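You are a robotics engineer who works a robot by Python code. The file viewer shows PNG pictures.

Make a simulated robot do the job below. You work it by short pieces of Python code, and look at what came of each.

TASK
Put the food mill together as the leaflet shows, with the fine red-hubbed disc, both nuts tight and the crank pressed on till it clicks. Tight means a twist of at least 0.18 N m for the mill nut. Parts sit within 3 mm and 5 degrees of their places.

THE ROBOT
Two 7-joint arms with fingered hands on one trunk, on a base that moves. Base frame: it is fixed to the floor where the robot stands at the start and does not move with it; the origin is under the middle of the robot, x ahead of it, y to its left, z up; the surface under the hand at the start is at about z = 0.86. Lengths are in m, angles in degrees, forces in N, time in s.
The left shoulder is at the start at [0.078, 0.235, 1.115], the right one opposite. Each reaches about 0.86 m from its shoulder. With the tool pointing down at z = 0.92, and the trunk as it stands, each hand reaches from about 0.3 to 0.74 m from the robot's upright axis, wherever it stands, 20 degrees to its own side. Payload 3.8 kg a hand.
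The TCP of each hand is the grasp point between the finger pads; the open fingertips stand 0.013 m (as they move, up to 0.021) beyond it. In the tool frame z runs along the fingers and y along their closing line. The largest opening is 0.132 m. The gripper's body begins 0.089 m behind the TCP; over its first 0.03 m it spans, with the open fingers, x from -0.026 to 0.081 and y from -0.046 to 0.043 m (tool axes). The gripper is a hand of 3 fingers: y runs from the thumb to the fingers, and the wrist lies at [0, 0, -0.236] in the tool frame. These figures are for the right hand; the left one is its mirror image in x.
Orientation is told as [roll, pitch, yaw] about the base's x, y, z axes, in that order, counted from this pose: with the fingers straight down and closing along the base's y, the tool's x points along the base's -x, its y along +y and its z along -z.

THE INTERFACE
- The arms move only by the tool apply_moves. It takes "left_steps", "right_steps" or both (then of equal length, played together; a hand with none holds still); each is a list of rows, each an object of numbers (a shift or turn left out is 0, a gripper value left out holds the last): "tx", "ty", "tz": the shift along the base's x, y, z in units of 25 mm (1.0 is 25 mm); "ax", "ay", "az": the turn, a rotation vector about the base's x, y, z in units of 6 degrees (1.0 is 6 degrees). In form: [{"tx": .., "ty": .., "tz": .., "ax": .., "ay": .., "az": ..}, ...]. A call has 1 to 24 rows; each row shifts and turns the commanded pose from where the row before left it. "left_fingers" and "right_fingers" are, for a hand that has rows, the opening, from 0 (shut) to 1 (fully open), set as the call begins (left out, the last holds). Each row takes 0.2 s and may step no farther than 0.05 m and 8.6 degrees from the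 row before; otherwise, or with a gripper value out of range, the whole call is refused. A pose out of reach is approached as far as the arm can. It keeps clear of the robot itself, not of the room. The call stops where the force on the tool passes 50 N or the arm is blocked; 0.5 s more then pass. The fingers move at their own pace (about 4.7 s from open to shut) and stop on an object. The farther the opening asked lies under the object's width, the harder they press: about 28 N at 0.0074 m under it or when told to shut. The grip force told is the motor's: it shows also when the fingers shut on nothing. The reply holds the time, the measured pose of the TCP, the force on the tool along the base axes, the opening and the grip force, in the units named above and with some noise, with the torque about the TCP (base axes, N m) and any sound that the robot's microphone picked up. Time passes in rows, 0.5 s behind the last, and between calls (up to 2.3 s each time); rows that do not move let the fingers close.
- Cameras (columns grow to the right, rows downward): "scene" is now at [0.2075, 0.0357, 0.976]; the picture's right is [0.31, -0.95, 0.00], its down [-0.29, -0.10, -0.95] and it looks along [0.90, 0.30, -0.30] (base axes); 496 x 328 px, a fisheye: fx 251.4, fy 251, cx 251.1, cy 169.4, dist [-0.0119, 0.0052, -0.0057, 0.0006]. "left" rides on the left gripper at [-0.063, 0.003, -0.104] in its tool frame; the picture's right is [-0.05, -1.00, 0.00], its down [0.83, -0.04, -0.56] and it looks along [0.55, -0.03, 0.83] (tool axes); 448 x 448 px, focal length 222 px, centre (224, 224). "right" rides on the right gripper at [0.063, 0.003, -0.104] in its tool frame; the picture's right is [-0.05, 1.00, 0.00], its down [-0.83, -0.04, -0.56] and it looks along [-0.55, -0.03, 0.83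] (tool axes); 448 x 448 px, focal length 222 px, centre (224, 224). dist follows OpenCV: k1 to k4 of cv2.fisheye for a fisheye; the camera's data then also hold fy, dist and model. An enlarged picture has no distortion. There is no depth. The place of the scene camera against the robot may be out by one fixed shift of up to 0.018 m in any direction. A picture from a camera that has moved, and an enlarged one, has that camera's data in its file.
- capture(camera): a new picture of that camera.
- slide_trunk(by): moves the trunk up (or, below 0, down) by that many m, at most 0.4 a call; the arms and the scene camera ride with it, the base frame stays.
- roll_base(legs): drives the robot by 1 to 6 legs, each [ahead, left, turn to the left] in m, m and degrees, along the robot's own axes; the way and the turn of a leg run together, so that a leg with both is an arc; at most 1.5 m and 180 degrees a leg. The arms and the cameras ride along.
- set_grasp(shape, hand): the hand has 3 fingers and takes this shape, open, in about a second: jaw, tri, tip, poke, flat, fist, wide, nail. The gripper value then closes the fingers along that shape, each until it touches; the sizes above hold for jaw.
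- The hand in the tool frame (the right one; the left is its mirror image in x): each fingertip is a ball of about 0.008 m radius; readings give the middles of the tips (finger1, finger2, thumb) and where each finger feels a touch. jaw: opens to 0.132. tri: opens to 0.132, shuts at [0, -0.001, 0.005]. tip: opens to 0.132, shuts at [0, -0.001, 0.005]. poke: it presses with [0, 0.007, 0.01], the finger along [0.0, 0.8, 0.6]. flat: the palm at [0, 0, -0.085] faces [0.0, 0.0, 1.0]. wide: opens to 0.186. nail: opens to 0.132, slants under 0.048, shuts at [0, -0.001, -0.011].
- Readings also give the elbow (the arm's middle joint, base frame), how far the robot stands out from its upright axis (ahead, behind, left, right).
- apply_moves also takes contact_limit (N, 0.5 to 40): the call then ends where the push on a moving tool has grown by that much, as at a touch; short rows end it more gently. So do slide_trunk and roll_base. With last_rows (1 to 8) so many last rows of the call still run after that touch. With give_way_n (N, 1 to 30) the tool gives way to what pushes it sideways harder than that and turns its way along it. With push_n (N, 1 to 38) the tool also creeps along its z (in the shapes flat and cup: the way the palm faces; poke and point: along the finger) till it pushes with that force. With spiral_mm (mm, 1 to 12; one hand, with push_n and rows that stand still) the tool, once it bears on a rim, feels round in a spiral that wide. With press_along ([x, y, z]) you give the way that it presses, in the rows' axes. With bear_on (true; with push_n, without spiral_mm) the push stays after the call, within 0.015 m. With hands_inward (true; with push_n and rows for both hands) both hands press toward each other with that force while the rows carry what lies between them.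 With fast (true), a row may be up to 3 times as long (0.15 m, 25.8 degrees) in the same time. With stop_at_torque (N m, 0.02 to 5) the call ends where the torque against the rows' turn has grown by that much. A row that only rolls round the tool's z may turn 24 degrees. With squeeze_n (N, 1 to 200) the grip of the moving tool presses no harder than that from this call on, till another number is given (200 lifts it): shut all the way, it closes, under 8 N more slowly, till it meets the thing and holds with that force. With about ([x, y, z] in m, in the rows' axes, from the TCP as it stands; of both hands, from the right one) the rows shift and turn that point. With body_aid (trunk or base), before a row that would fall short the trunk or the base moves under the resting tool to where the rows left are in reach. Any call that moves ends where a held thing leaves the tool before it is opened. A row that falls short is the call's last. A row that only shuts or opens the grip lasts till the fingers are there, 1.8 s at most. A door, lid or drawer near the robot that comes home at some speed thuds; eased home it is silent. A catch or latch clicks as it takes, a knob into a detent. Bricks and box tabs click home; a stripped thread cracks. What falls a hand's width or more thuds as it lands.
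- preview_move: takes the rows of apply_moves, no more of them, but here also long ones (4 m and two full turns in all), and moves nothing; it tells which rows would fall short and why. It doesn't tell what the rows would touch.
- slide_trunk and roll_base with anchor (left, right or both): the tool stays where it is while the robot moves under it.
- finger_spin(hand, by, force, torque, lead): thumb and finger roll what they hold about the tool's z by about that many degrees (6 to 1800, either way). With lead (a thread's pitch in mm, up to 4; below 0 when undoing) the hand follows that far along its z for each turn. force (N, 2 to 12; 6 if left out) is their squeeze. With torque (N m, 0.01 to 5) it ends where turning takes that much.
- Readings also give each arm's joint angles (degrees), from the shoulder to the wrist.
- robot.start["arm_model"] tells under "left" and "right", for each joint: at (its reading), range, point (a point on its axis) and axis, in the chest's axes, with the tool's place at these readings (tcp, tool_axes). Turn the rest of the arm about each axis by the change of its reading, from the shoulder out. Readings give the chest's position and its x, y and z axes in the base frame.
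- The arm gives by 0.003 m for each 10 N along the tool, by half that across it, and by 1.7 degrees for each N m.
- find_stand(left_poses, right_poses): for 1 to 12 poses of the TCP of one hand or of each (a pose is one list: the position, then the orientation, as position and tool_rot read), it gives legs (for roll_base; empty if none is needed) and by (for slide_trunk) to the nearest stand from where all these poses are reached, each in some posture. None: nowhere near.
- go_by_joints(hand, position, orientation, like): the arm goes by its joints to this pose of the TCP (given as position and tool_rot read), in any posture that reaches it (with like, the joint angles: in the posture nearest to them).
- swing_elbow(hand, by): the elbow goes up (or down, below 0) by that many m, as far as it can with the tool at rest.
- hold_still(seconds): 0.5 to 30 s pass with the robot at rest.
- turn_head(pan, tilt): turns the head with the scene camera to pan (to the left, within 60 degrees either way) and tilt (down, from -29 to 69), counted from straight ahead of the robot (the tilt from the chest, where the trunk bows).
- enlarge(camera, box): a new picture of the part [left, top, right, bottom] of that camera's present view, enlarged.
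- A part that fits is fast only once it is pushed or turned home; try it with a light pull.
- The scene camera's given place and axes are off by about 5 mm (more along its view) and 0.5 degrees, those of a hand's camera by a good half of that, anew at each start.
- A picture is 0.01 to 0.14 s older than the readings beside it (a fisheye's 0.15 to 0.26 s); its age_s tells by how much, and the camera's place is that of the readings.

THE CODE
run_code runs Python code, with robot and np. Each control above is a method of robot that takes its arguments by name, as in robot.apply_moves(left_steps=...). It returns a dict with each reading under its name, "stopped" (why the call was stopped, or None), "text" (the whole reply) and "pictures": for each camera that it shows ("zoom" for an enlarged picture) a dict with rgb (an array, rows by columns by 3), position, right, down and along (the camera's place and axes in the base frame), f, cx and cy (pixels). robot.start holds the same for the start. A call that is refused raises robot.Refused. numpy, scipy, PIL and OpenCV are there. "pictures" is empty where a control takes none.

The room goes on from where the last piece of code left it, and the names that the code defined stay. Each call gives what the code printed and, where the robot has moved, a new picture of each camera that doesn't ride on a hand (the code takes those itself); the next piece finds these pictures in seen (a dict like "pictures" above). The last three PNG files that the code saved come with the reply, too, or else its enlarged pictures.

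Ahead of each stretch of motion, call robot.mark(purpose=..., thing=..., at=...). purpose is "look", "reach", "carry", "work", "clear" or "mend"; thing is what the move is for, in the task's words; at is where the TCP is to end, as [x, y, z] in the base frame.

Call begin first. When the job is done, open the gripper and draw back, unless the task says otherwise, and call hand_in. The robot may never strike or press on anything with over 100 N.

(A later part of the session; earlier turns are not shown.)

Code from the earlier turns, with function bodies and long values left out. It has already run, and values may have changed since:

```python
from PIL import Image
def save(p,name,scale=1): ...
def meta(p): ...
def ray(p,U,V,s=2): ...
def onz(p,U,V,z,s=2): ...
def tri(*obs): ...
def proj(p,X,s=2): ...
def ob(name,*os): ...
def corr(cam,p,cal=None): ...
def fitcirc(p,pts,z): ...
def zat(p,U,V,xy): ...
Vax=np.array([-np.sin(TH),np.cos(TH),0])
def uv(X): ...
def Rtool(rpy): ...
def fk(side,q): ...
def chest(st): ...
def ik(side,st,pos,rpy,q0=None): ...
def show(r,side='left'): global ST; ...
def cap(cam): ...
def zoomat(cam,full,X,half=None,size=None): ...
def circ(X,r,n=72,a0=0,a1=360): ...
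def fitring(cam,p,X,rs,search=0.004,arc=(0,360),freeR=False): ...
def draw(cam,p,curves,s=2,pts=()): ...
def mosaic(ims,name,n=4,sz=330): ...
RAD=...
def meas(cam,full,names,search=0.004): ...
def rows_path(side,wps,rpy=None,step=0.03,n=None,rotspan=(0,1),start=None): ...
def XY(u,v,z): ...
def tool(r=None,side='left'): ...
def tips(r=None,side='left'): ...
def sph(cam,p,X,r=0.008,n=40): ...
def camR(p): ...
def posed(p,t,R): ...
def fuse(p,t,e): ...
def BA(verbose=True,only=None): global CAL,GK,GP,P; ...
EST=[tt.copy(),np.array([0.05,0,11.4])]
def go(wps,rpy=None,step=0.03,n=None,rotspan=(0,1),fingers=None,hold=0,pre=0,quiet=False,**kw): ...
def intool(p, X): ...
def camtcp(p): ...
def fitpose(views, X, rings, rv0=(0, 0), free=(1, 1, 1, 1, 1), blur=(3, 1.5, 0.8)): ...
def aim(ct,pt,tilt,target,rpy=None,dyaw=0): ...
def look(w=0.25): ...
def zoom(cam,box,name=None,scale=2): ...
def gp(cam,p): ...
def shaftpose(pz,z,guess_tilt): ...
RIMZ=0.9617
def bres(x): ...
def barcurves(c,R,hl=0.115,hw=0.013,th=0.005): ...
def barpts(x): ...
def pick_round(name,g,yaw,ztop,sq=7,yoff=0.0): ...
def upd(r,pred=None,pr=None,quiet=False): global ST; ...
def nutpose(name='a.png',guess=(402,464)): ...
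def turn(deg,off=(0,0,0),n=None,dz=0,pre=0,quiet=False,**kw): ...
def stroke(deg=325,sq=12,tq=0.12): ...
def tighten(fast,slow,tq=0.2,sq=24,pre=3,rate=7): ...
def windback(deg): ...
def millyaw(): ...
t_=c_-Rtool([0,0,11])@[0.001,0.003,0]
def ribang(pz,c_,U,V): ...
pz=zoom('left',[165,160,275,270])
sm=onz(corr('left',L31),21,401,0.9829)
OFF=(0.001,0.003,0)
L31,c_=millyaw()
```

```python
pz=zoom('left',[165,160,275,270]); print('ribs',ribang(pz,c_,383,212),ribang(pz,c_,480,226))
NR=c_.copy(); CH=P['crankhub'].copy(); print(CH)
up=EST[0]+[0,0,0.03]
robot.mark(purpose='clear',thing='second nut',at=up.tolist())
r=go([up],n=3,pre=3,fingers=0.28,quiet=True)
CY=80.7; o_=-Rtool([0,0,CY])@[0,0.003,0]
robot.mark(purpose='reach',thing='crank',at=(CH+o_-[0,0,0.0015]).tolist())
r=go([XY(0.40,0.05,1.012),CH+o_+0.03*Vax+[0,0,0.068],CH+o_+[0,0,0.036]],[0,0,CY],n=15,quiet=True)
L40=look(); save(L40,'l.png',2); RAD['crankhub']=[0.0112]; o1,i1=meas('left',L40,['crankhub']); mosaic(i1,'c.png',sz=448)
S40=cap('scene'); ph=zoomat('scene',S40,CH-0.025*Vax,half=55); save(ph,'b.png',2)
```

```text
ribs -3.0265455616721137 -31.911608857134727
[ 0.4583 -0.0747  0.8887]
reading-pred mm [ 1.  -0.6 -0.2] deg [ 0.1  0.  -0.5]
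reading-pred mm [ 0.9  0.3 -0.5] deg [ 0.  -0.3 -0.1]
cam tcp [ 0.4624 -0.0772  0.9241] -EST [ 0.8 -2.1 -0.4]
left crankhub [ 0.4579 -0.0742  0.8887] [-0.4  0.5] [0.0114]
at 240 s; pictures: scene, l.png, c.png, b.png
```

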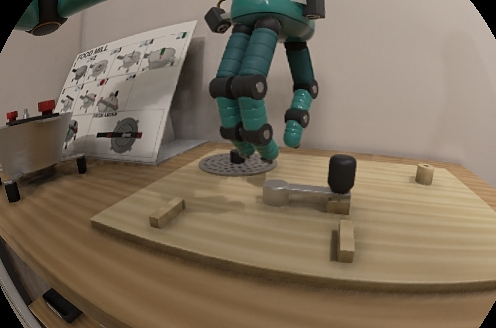

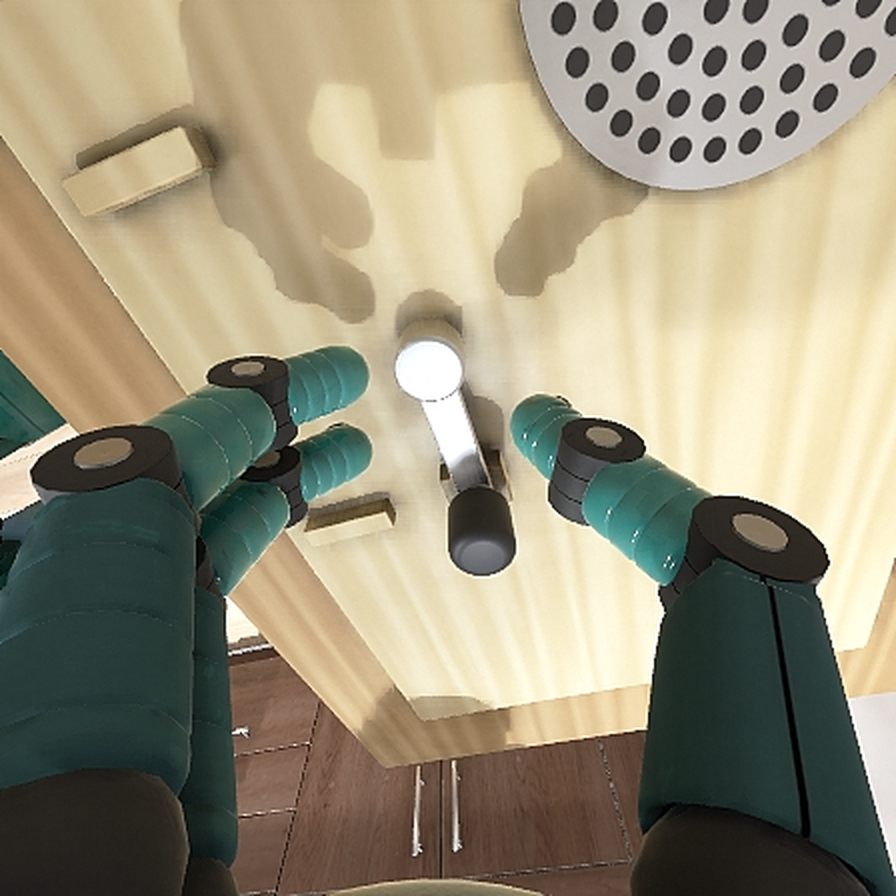

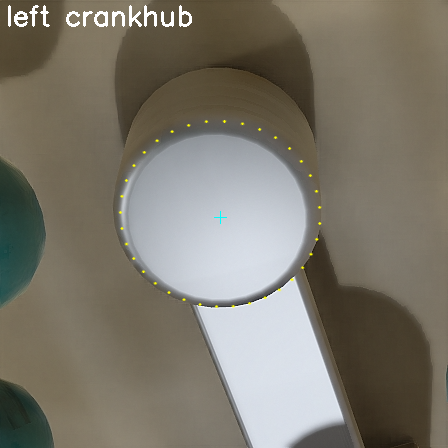

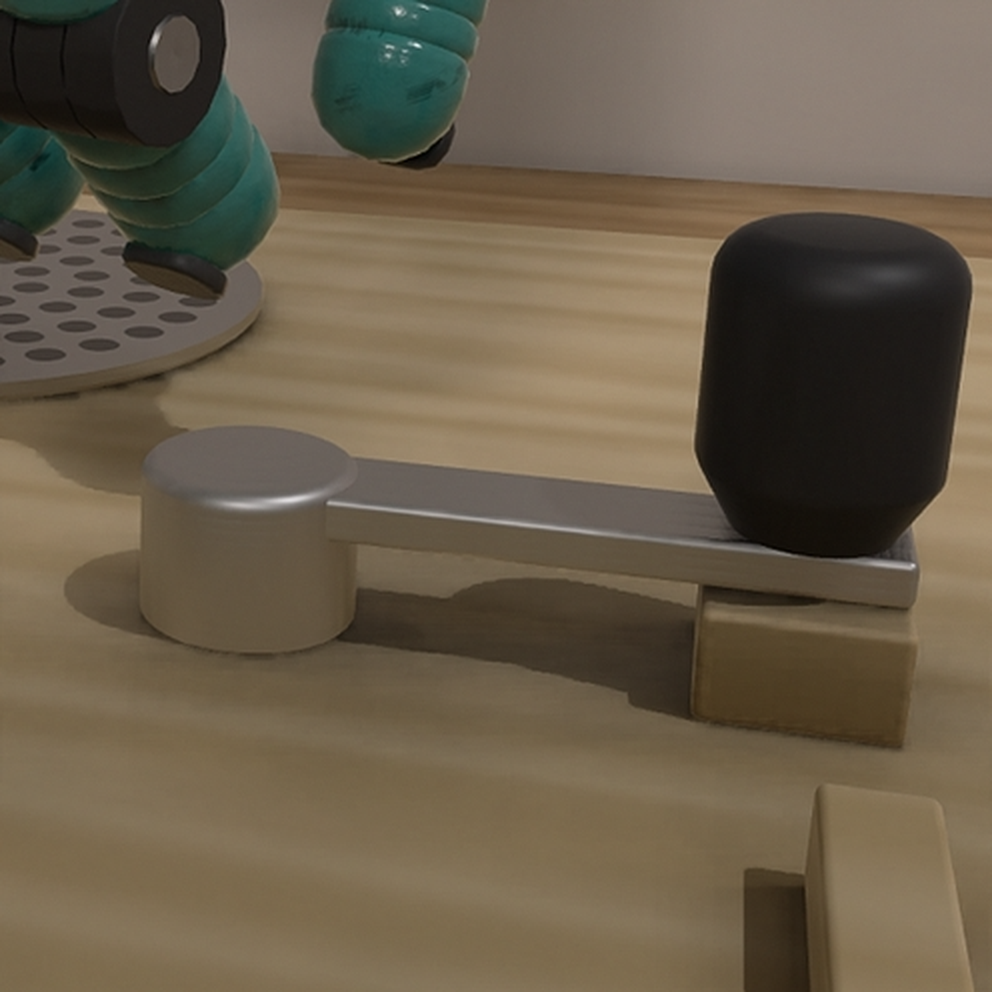

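```python
RAD['crankhub']=[0.0102]; o1,i1=meas('left',L40,['crankhub'],search=0.0015)
X=onz(corr('left',o1[0][2]),432,432,0.8887); print(X)
X=onz(corr('left',o1[0][2]),o1[0][3],o1[0][4],0.8887)
g=X+o_; g[2]=0.8865
L41,pz=pick_round('crankhub',g,CY,0.8887,sq=14,yoff=0.003)
```

```text
left crankhub [ 0.4576 -0.0745  0.8887] [-0.7  0.2] [0.0103]
[ 0.4576 -0.0736  0.8887]
reading-pred mm [ 0.8  0.4 -0.9] deg [ 0.2  0.4 -0.4]
cam tcp [ 0.4626 -0.076   0.8869] -EST [ 1.7 -1.2  0.7]
left crankhub [ 0.458  -0.075   0.8887] [-0.4 -0.3] [0.0103]
in tool [ 0.0004  0.0033 -0.0023] [-0.3, -0.3, -0.6]
reading-pred mm [-0.2  1.2  1.3] deg [-0.   0.2 -0.1]
t: 243.4
left_position: [0.4607, -0.0743, 0.8877]
left_tool_rot: [0.1, 0.4, 80.4]
left_force: [-0.2, 0.2, -0.2]
left_mean force: [0.08, 0.04, -0.08]
left_wrist_torque: [0.03, 0.0, 0.0]
left_gripper_width: 0.015
left_finger_force: 10.5
left_fingertips: [[-0.0114, 0.0151, 0.0045], [0.012, 0.0161, 0.0047], [0.0005, -0.0158, 0.0047]]
left_touch: [[-0.0067, 0.0107, 0.0042], [0.0078, 0.0103, 0.0061], [0.0011, -0.01, 0.0049]]
left_joint angles: [99.9, 53.3, -65.6, 115.4, -89.9, 93.5, 63.1]
left_elbow: [0.3437, 0.2044, 1.105]
left joints allow a turn about the tool's z of: [230.0, -110.0]
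chest position: [0.0884, -0.2367, 1.1061]
--
cam tcp [ 0.462  -0.0754  0.8875] -EST [ 1.1 -0.3  0.6]
at 243 s; pictures: scene, a.png, b.png
```

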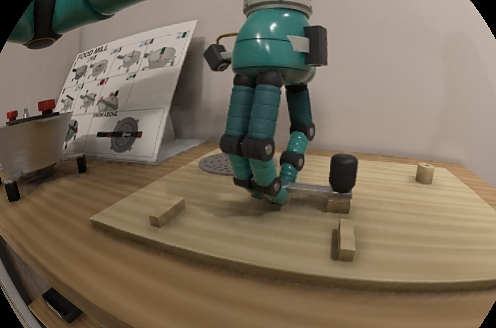

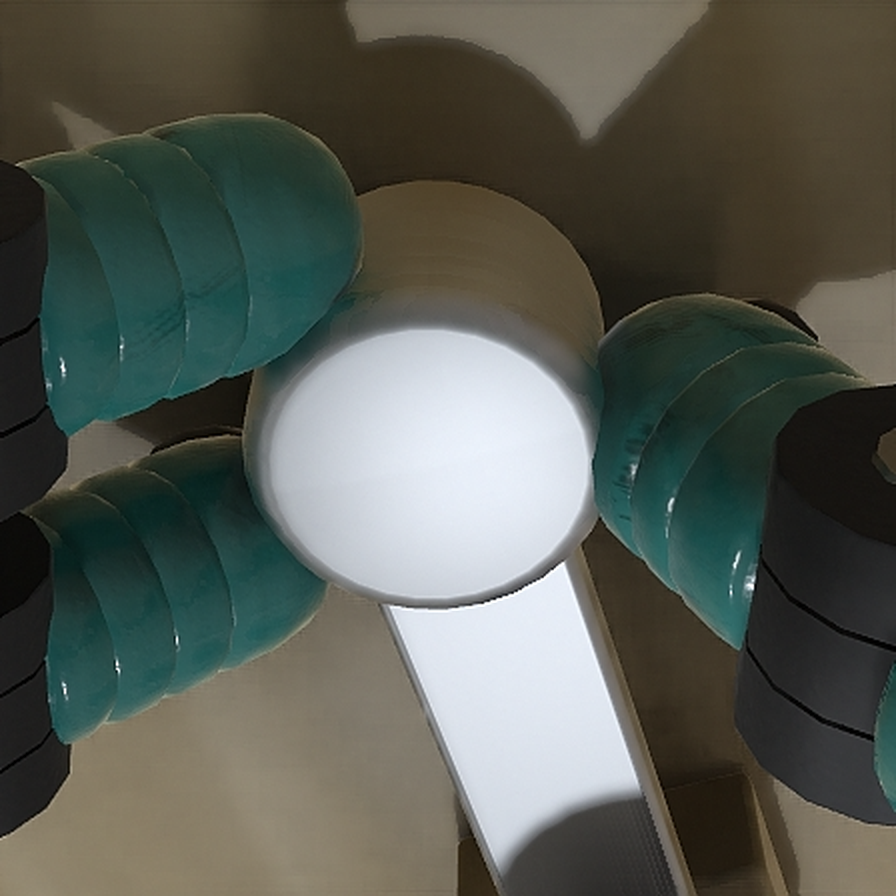

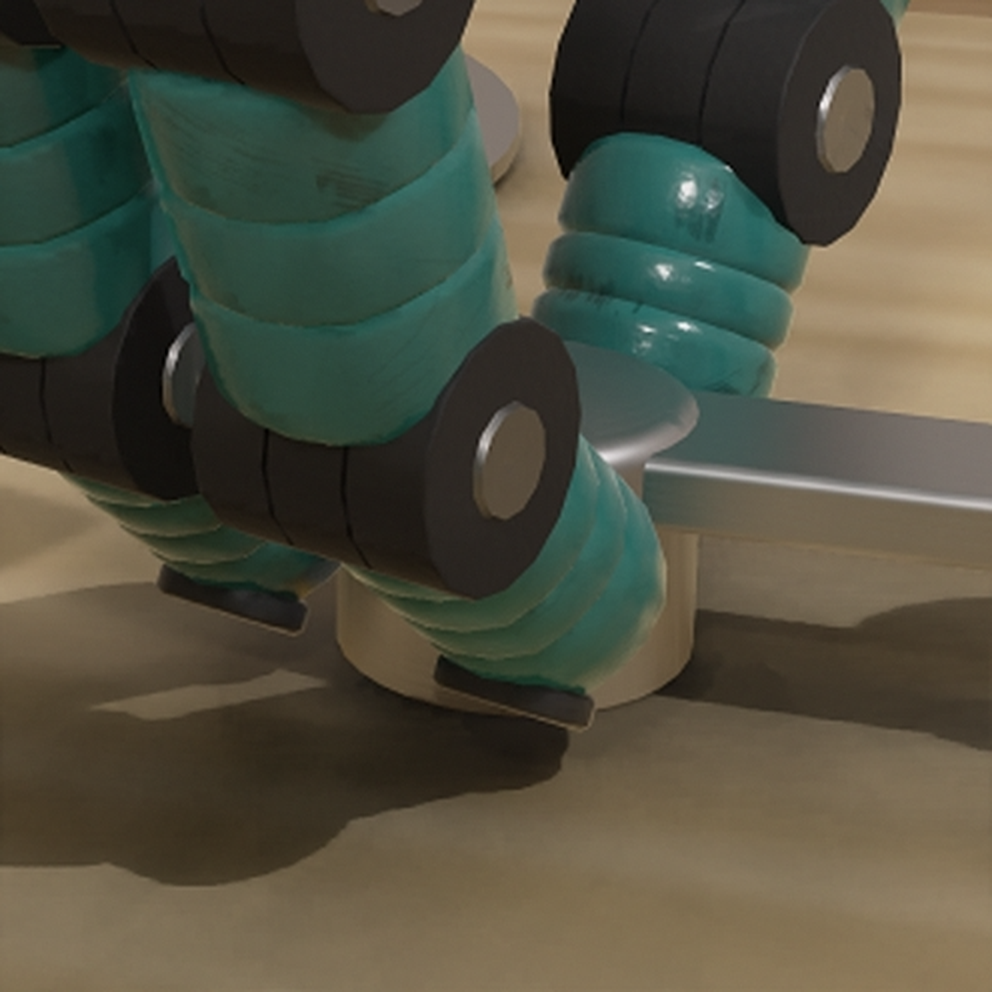

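```python
pk0=zoom('left',[170,150,330,340],'c.png')
SM=np.array([0.3383,0.3005,0.9829]); CY2=77.3
tgt=SM+[0,0,0.045]-Rtool([0,0,CY2])@[0.0004,0.0018,0]
robot.mark(purpose='carry',thing='crank',at=(tgt-[0,0,0.038]).tolist())
r=go([EST[0]+[0,0,0.035],XY(0.42,-0.03,1.005),XY(0.395,0.12,1.03),tgt],[0,0,CY2],n=19,rotspan=(0.2,1),hold=2)
L42=look(); save(L42,'l.png',2)
pz=zoom('left',[165,160,275,270],'a.png')
S42=cap('scene'); ph=zoomat('scene',S42,SM+[0.005,-0.02,0.022],half=28); save(ph,'b.png',2)
```

```text
reading-pred mm [-0.9  1.5 -0.9] deg [-0.1 -0.3  0.6]
t: 247.7
left_position: [0.3392, 0.302, 1.027]
left_tool_rot: [-0.1, -0.3, 77.9]
left_force: [-0.3, -0.3, 0.0]
left_mean force: [-0.54, 0.59, -0.3]
left_wrist_torque: [-0.01, 0.07, -0.03]
left_gripper_width: 0.015
left_finger_force: 11.2
left_fingertips: [[-0.0114, 0.0151, 0.0045], [0.012, 0.0161, 0.0047], [0.0005, -0.0158, 0.0047]]
left_touch: [[-0.007, 0.0109, 0.0066], [0.009, 0.0111, 0.006], [0.0008, -0.0096, 0.0049]]
left_joint angles: [87.1, 117.1, -53.4, 106.5, -67.5, 95.5, -6.2]
left_elbow: [0.0415, 0.3043, 1.2236]
left joints allow a turn about the tool's z of: [160.0, -180.0]
chest position: [0.09, -0.2349, 1.106]
--
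cam tcp [0.3399 0.3002 1.0284] -EST [ 0.1 -0.9  0.8]
at 248 s; pictures: scene, l.png, a.png, b.png
```

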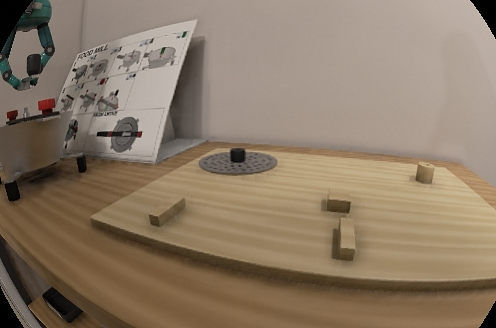

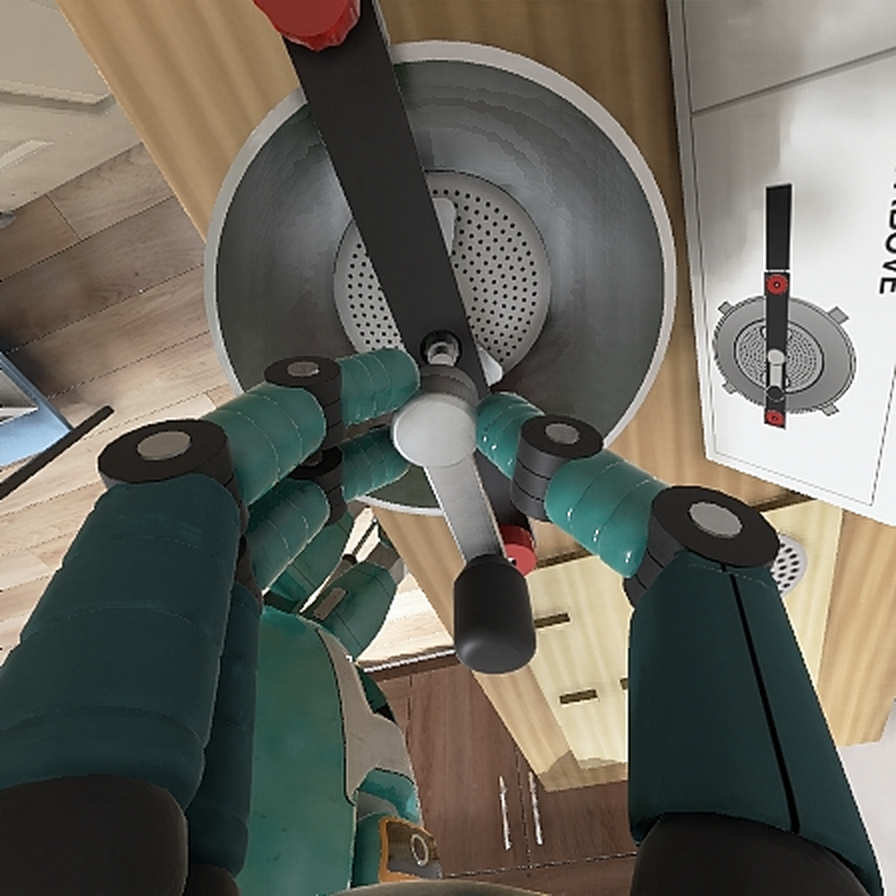

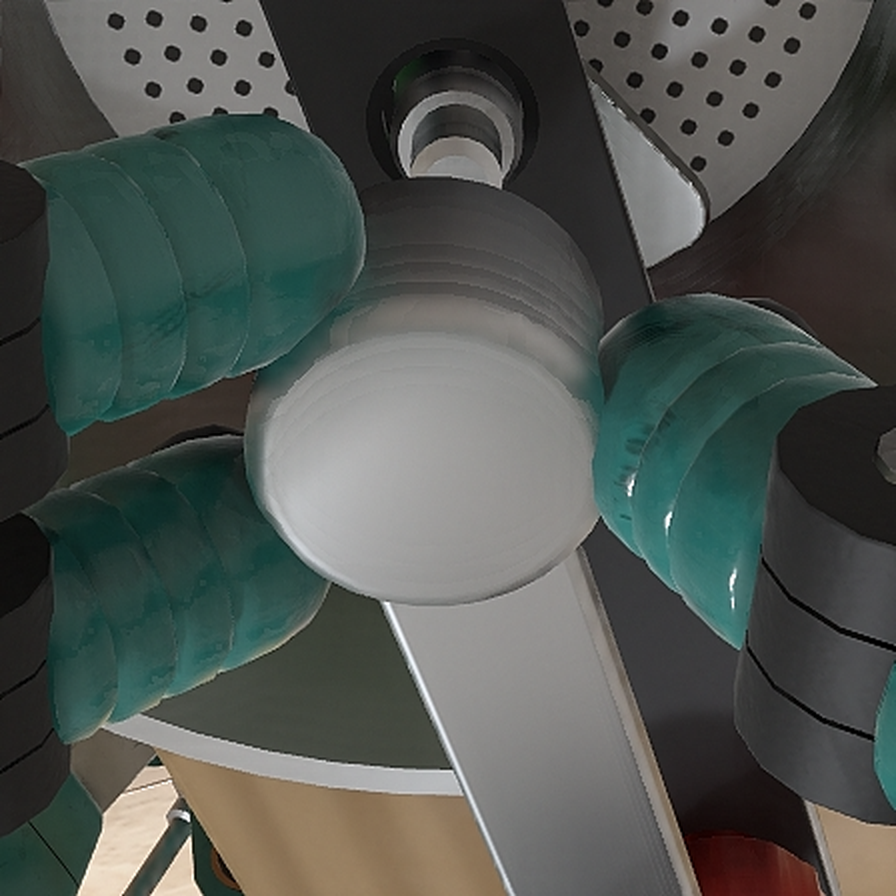

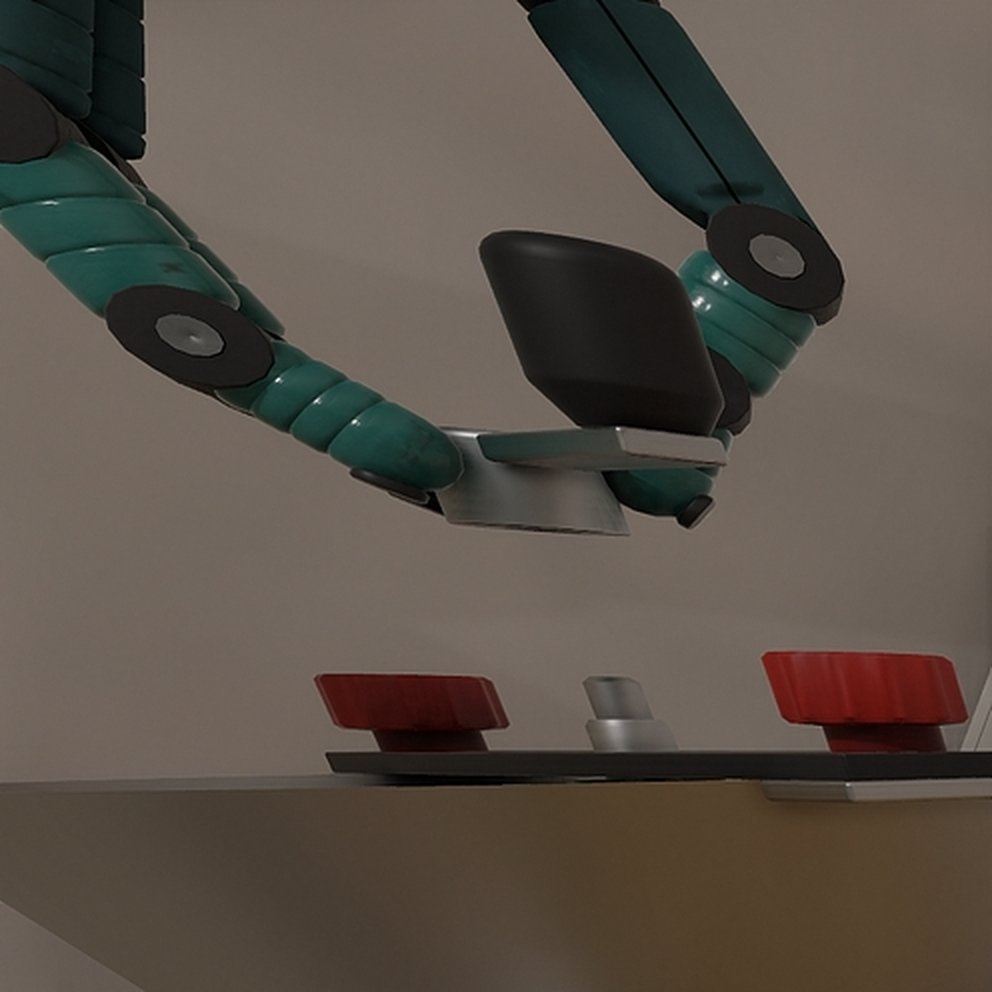

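```python
pk1=zoom('left',[170,150,330,340]); mosaic([np.asarray(pk0['rgb']),np.asarray(pk1['rgb'])],'c.png',sz=896)
ct=camtcp(pz); q=corr('left',pz)
top,w,_=fitring('left',pz,onz(q,430,467,ct[2]+0.0018),[0.0103],0.001)
bot,w2,_=fitring('left',pz,onz(q,440,330,ct[2]-0.0162),[0.012],0.002,arc=(0,105),freeR=True); print(_)
peg,w3,_=fitring('left',pz,onz(q,457,180,0.9817),[0.004],0.001,arc=(0,160))
sho,w4,_=fitring('left',pz,onz(q,460,143,0.973),[0.005],0.001,arc=(-30,190),freeR=True); print(_)
print('top',top,'bot',bot,'peg',peg,'sho',sho)
qs=corr('scene',ph); print('scene',zat(qs,539,528,bot[:2]),zat(qs,611,677,peg[:2]))
Image.fromarray(draw('left',pz,[circ(top,0.0103,36),circ(bot,0.012,36),circ(peg,0.004,18),circ(sho,0.005,18)])).save('a.png')
```

```text
[0.0121]
[0.0052]
top [0.3376 0.3001 1.0296] bot [0.3383 0.3008 1.0116] peg [0.3393 0.2997 0.9817] sho [0.3392 0.2993 0.973 ]
scene (np.float64(1.0128), 0.0007) (np.float64(0.9826), -0.0002)
at 248 s; pictures: c.png, a.png
```

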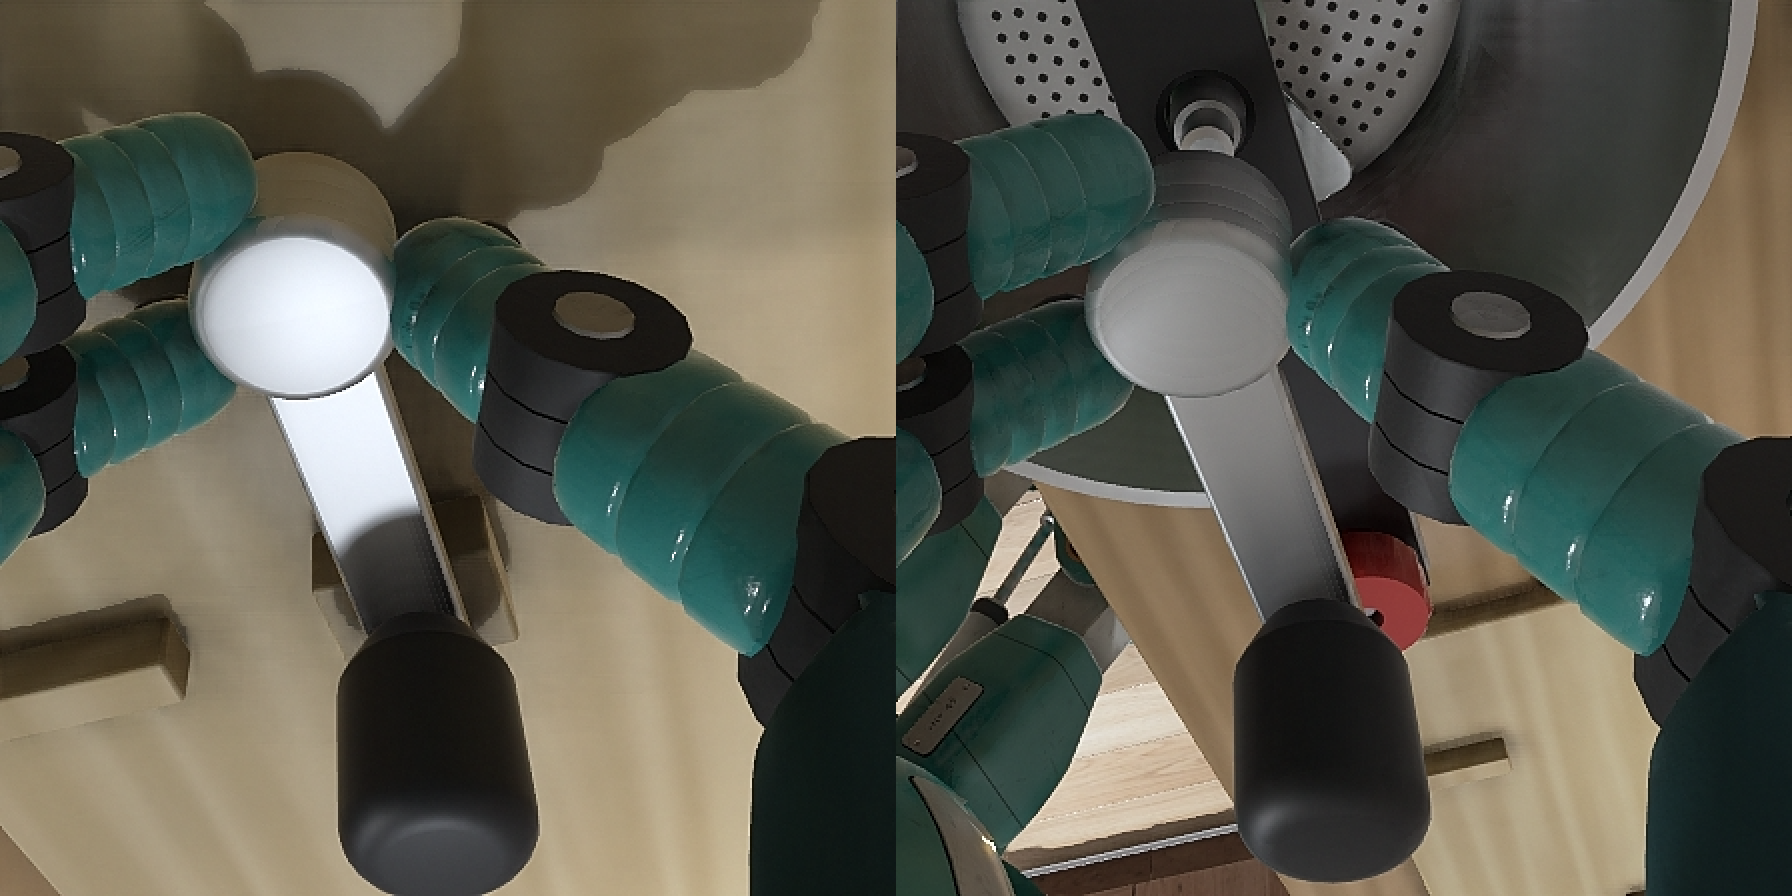

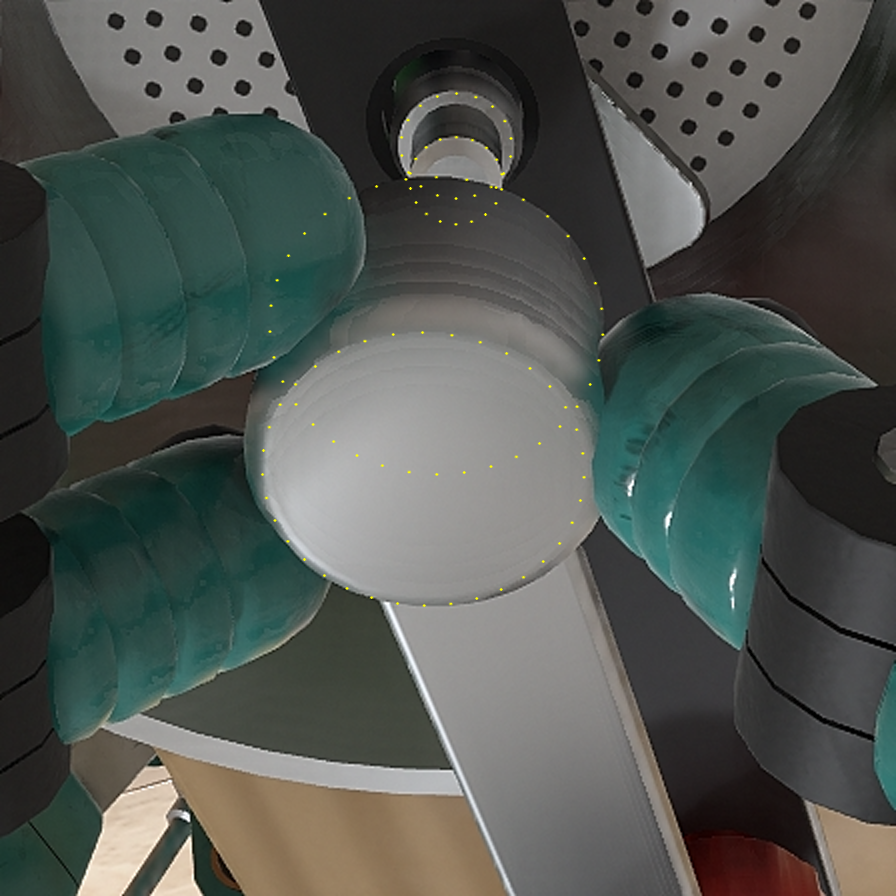

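```python
t_,e_=aim(ct,[0.3379,0.3009,1.0122],[2.0,-0.6],[0.3393,0.2996,0.986],dyaw=-0.6); print(t_,e_)
r=go([t_+[0,0,0.01],t_],e_,n=5,hold=2,quiet=True)
L43=look(); pz=zoom('left',[165,160,275,270]); ct=camtcp(pz); q=corr('left',pz)
bot,w2,_=fitring('left',pz,onz(q,437,326,ct[2]-0.016),[0.012],0.002,arc=(0,105))
c_,w,rs=fitring('left',L43,[0.3393,0.2996,RIMZ],[0.0844,0.0885],0.003,freeR=True); print('rim',c_,rs,'bot',bot)
c2,w,rs=fitring('left',L42,[0.3393,0.2996,RIMZ],[0.0844,0.0885],0.003,freeR=True); print('rim before',c2,rs)
save(pz,'a.png',2)
S43=cap('scene'); ph=zoomat('scene',S43,SM+[0.003,-0.01,0.005],half=18); save(ph,'b.png',2)
```

```text
[0.3414 0.3    1.0016] [ 0.1075  1.9013 77.3025]
reading-pred mm [-0.4  0.2  0.2] deg [-0.  -0.1 -0.4]
cam tcp [0.3412 0.299  1.0008] -EST [-0.  -1.1 -0.9]
rim [0.3384 0.2997 0.9617] [0.0846 0.0887] bot [0.3417 0.2981 0.9854]
rim before [0.3388 0.2995 0.9617] [0.0842 0.0883]
at 249 s; pictures: scene, a.png, b.png
```

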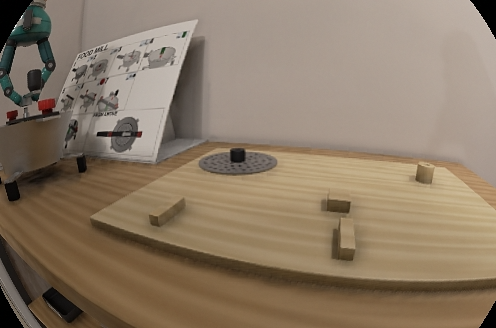

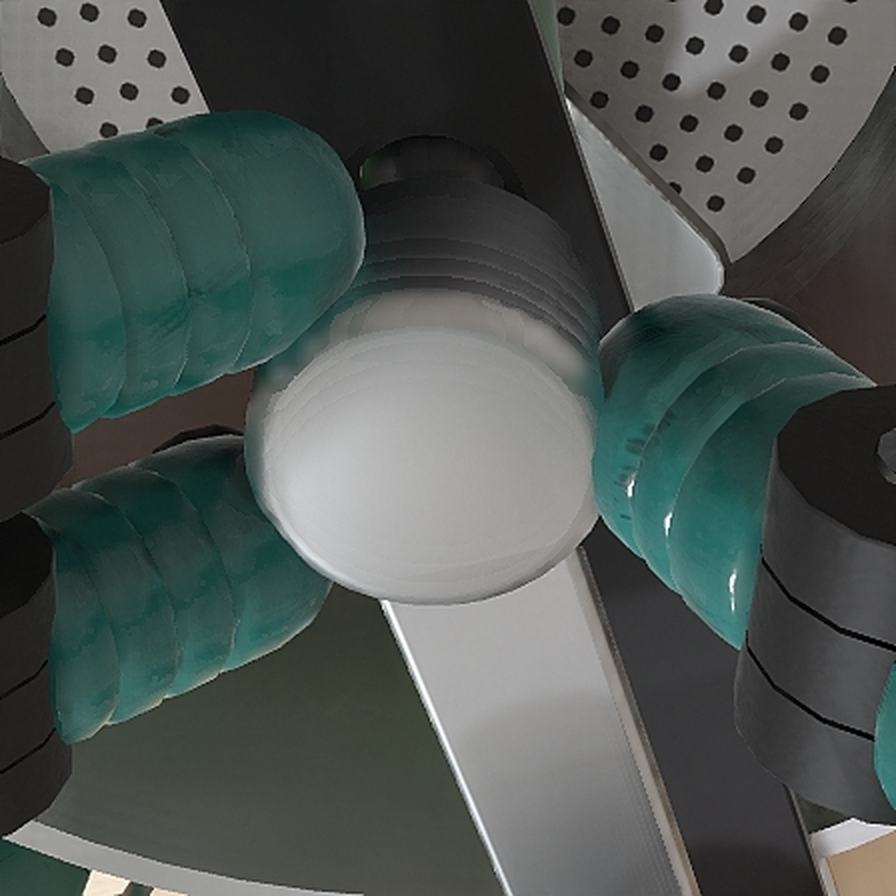

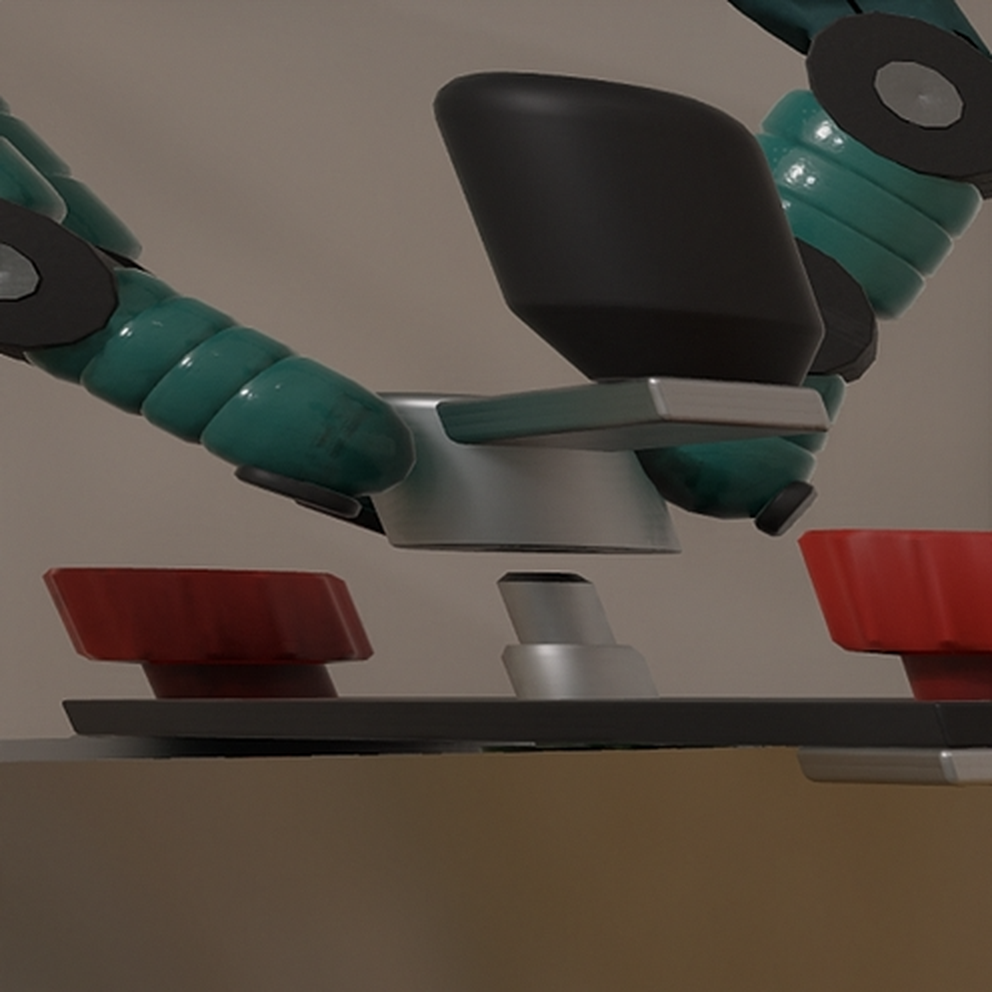

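```python
bot=onz(q,437,326,ct[2]-0.0158); print(bot)
t_,e_=aim(ct,bot,[0.7,0.3],bot+[-0.0002,0,-0.0135])
r=go([t_],e_,n=7,rotspan=(0,0.25),contact_limit=4)
L44=look(); pz=zoom('left',[165,160,275,270],'a.png')
S43=cap('scene'); ph=zoomat('scene',S43,SM+[0.003,-0.01,0.005],half=18); save(ph,'b.png',2)
```

```text
[0.3397 0.3001 0.9856]
reading-pred mm [-1.1  0.5  2.3] deg [-0.2 -0.3 -0.2]
t: 251.4
left_position: [0.3399, 0.3005, 0.9902]
left_tool_rot: [-0.5, 2.2, 76.8]
left_force: [-1.2, 0.7, -1.0]
left_wrist_torque: [0.04, 0.03, -0.02]
left_gripper_width: 0.0145
left_finger_force: 14.2
left_fingertips: [[-0.0116, 0.0129, 0.006], [0.0125, 0.0155, 0.0047], [0.0005, -0.0158, 0.0047]]
left_touch: [[-0.0076, 0.0107, 0.0057], [0.0078, 0.0108, 0.0064], [0.0004, -0.0097, 0.0042]]
left_joint angles: [83.6, 117.5, -57.3, 107.4, -66.3, 88.4, -8.9]
left_elbow: [0.0402, 0.3071, 1.222]
left joints allow a turn about the tool's z of: [160.0, -180.0]
chest position: [0.09, -0.2348, 1.1059]
heard: snap
stopped in row 7 (left hand): the force on the tool changed by as much as was asked; the commanded pose now lies on the row's line, as far along as the tool got
--
cam tcp [0.3409 0.2986 0.9891] -EST [ 0.3 -1.5  0.3]
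at 251 s; pictures: scene, a.png, b.png
```

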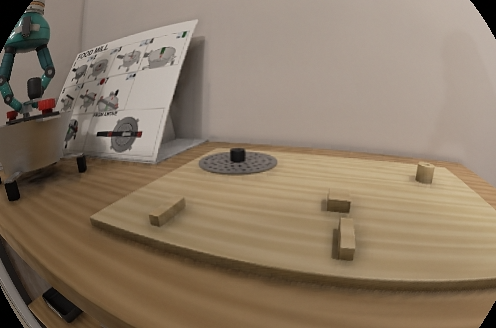

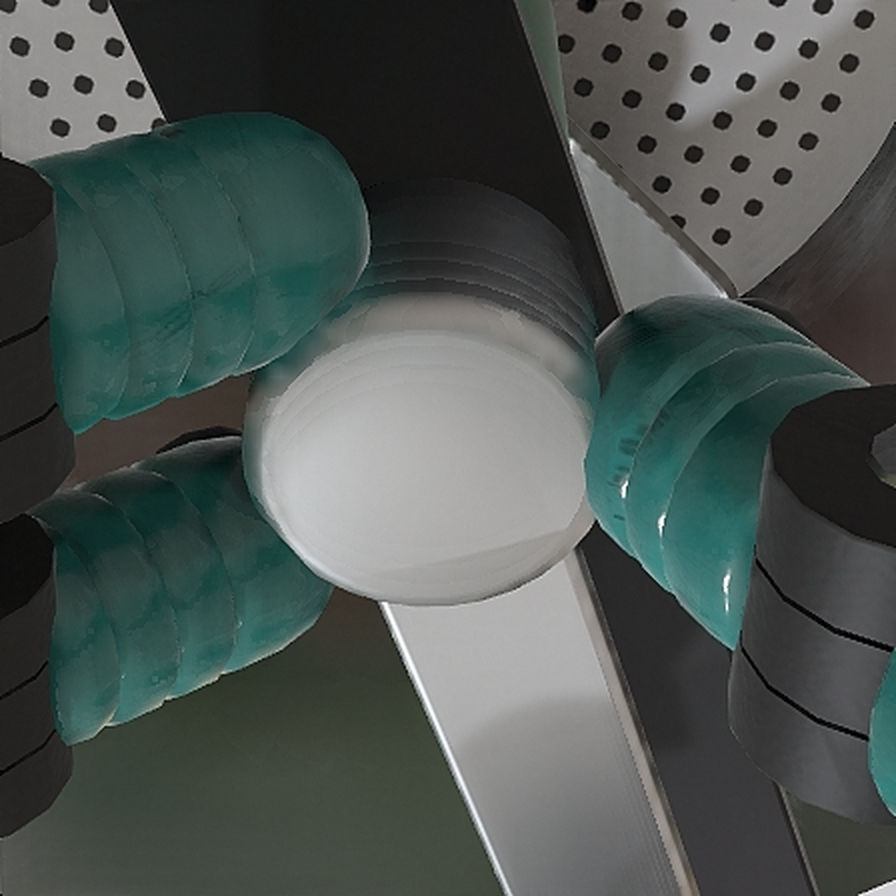

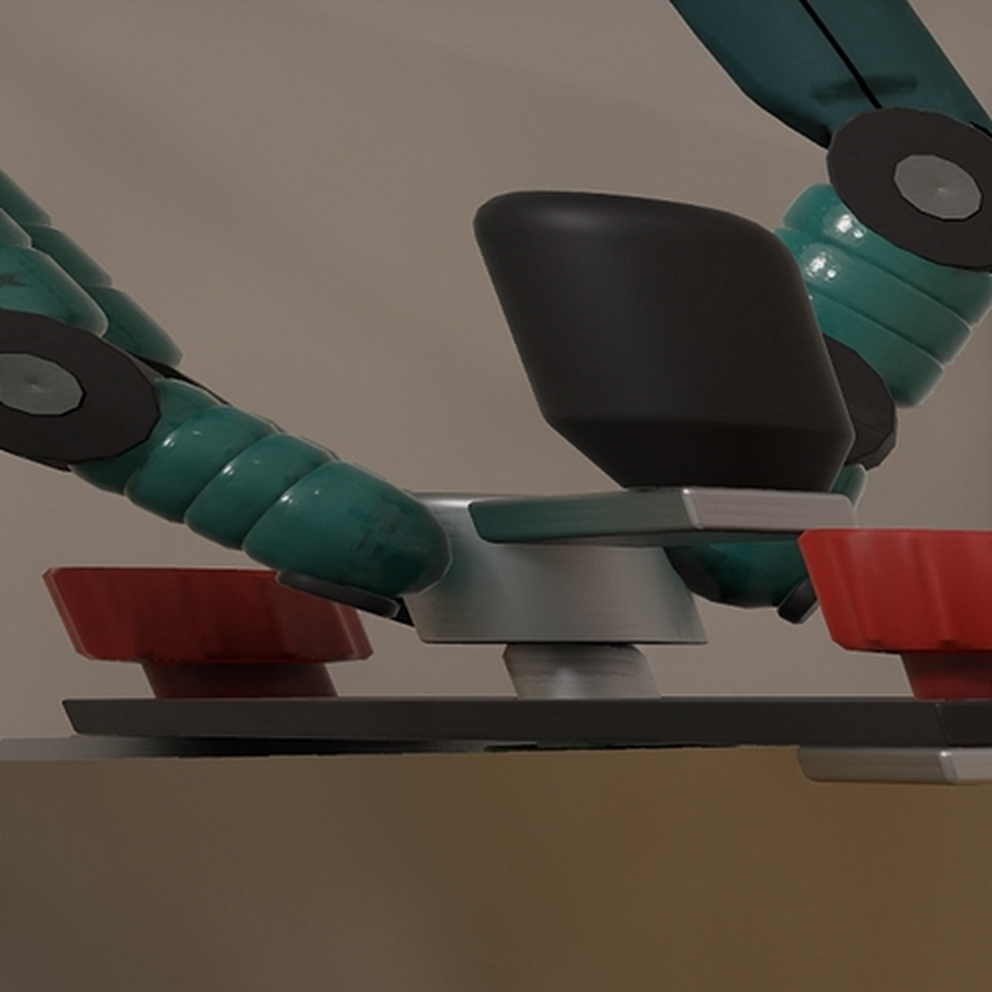

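```python
EST[0][2]=0.9896
robot.mark(purpose='work',thing='crank',at=EST[0].tolist())
r=go([EST[0]+[0,0,-0.0022]],n=2,hold=2,contact_limit=8)
r=go([EST[0]+[0,0,0.0032]],n=3,hold=3)
S43=cap('scene'); ph=zoomat('scene',S43,SM+[0.003,-0.01,0.005],half=18); save(ph,'b.png',2)
```

```text
reading-pred mm [-0.7  0.7  2.4] deg [-0.2 -0.1 -0.1]
t: 252.6
left_position: [0.34, 0.3005, 0.9898]
left_tool_rot: [-0.6, 2.2, 76.8]
left_force: [-1.5, 0.8, 3.3]
left_mean force: [-0.57, 0.65, 3.2]
left_wrist_torque: [0.0, 0.07, 0.04]
left_gripper_width: 0.0146
left_finger_force: 14.3
left_fingertips: [[-0.0121, 0.0141, 0.0052], [0.0125, 0.0155, 0.0047], [0.0005, -0.0158, 0.0047]]
left_touch: [[-0.0071, 0.0101, 0.0058], [0.0076, 0.0108, 0.0061], [0.0017, -0.0102, 0.0046]]
left_joint angles: [83.5, 117.5, -57.3, 107.5, -66.4, 88.2, -9.0]
left_elbow: [0.0402, 0.3071, 1.222]
left joints allow a turn about the tool's z of: [160.0, -180.0]
chest position: [0.0898, -0.235, 1.106]
--
reading-pred mm [-0.8 -0.4 -0.9] deg [-0.1 -0.  -0. ]
t: 253.9
left_position: [0.3396, 0.2996, 0.9905]
left_tool_rot: [-0.6, 2.2, 76.8]
left_force: [-0.7, 0.0, -1.2]
left_mean force: [-0.27, -0.3, -0.91]
left_wrist_torque: [0.0, 0.02, -0.01]
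left_gripper_width: 0.0145
left_finger_force: 9.4
left_fingertips: [[-0.0125, 0.0144, 0.0056], [0.0117, 0.0164, 0.0051], [0.0005, -0.0158, 0.0047]]
left_touch: [[-0.0068, 0.0108, 0.0065], [0.0081, 0.0106, 0.0056], [0.0011, -0.0103, 0.0051]]
left_joint angles: [83.5, 117.6, -57.1, 107.4, -66.2, 88.5, -9.0]
left_elbow: [0.0437, 0.3017, 1.2239]
left joints allow a turn about the tool's z of: [160.0, -180.0]
chest position: [0.09, -0.2347, 1.1059]
--
at 254 s; pictures: scene, b.png
```

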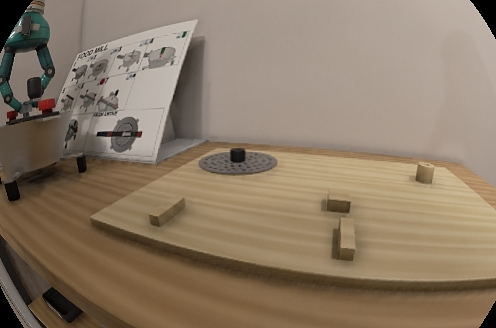

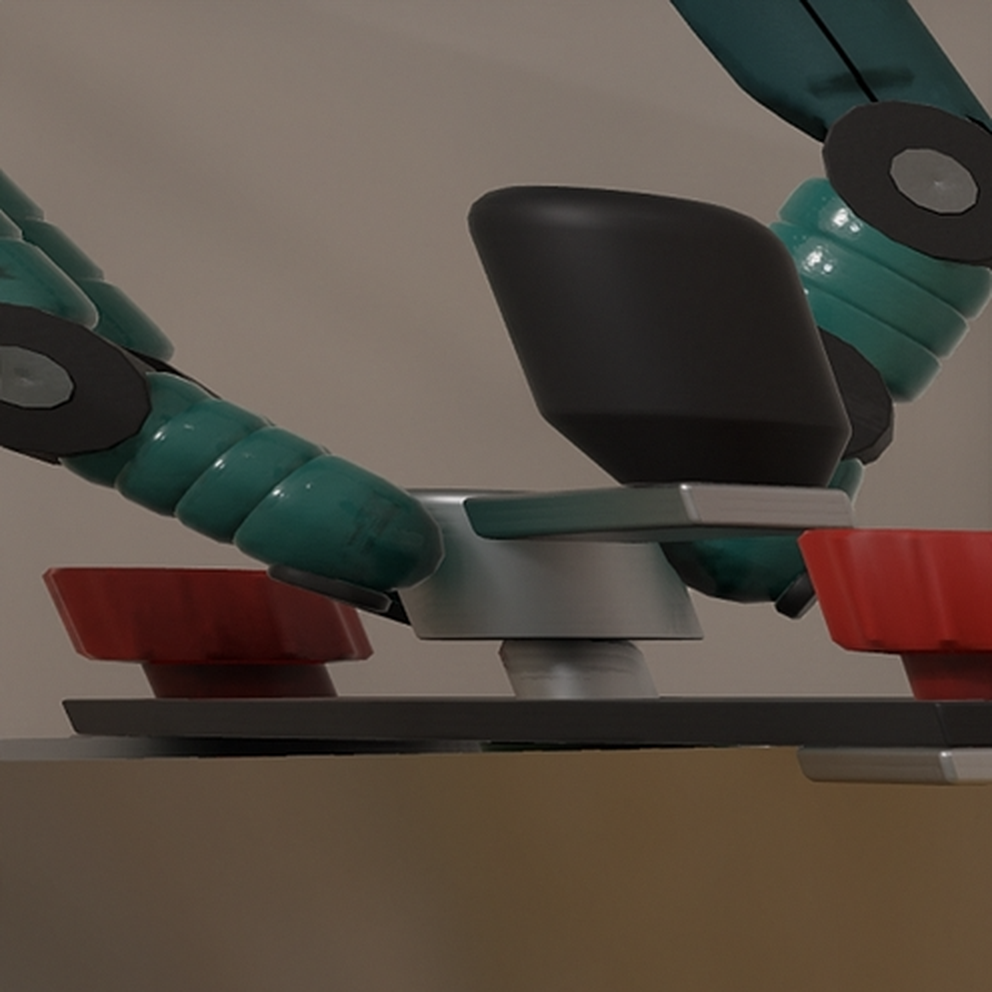

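```python
end=XY(0.37,0.04,1.08)
robot.mark(purpose='clear',thing='crank',at=end.tolist())
r=go([EST[0]+[0,0,-0.001]],n=2,hold=1,fingers=0.36,quiet=True)
r=go([EST[0]+[0,0,0.065]],[0,0,77.3],n=5,quiet=True)
L50=look(); save(L50,'l.png',2); pz=zoom('left',[120,40,330,290],'a.png')
r=go([XY(0.385,0.17,1.072),end],[0,0,25],n=10,fingers=1.0)
S50=cap('scene'); ph=zoom('scene',[0,65,100,205],'b.png')
```

```text
reading-pred mm [-0.4 -0.3 -0. ] deg [-0. -0. -0.]
reading-pred mm [-1.4 -0.7 -0.2] deg [0.1 0.  0.1]
cam tcp [0.3405 0.2991 1.054 ] -EST [ 1.  -0.5 -1.1]
reading-pred mm [ 0.4 -1.1 -0.2] deg [0.3 0.1 0.3]
t: 259.5
left_position: [0.3554, 0.1106, 1.0798]
left_tool_rot: [0.3, 0.1, 25.3]
left_force: [-0.4, 0.7, 0.6]
left_wrist_torque: [-0.01, 0.01, -0.01]
left_gripper_width: 0.1306
left_finger_force: 0.0
left_fingertips: [[-0.0114, 0.0747, 0.0053], [0.0122, 0.0743, 0.0052], [0.0, -0.0744, 0.0039]]
left_joint angles: [101.5, 92.9, -39.5, 121.8, -59.7, 111.3, -13.5]
left_elbow: [0.1652, 0.3046, 1.1991]
left joints allow a turn about the tool's z of: [160.0, -190.0]
chest position: [0.09, -0.2349, 1.106]
--
at 260 s; pictures: scene, l.png, a.png, b.png
```

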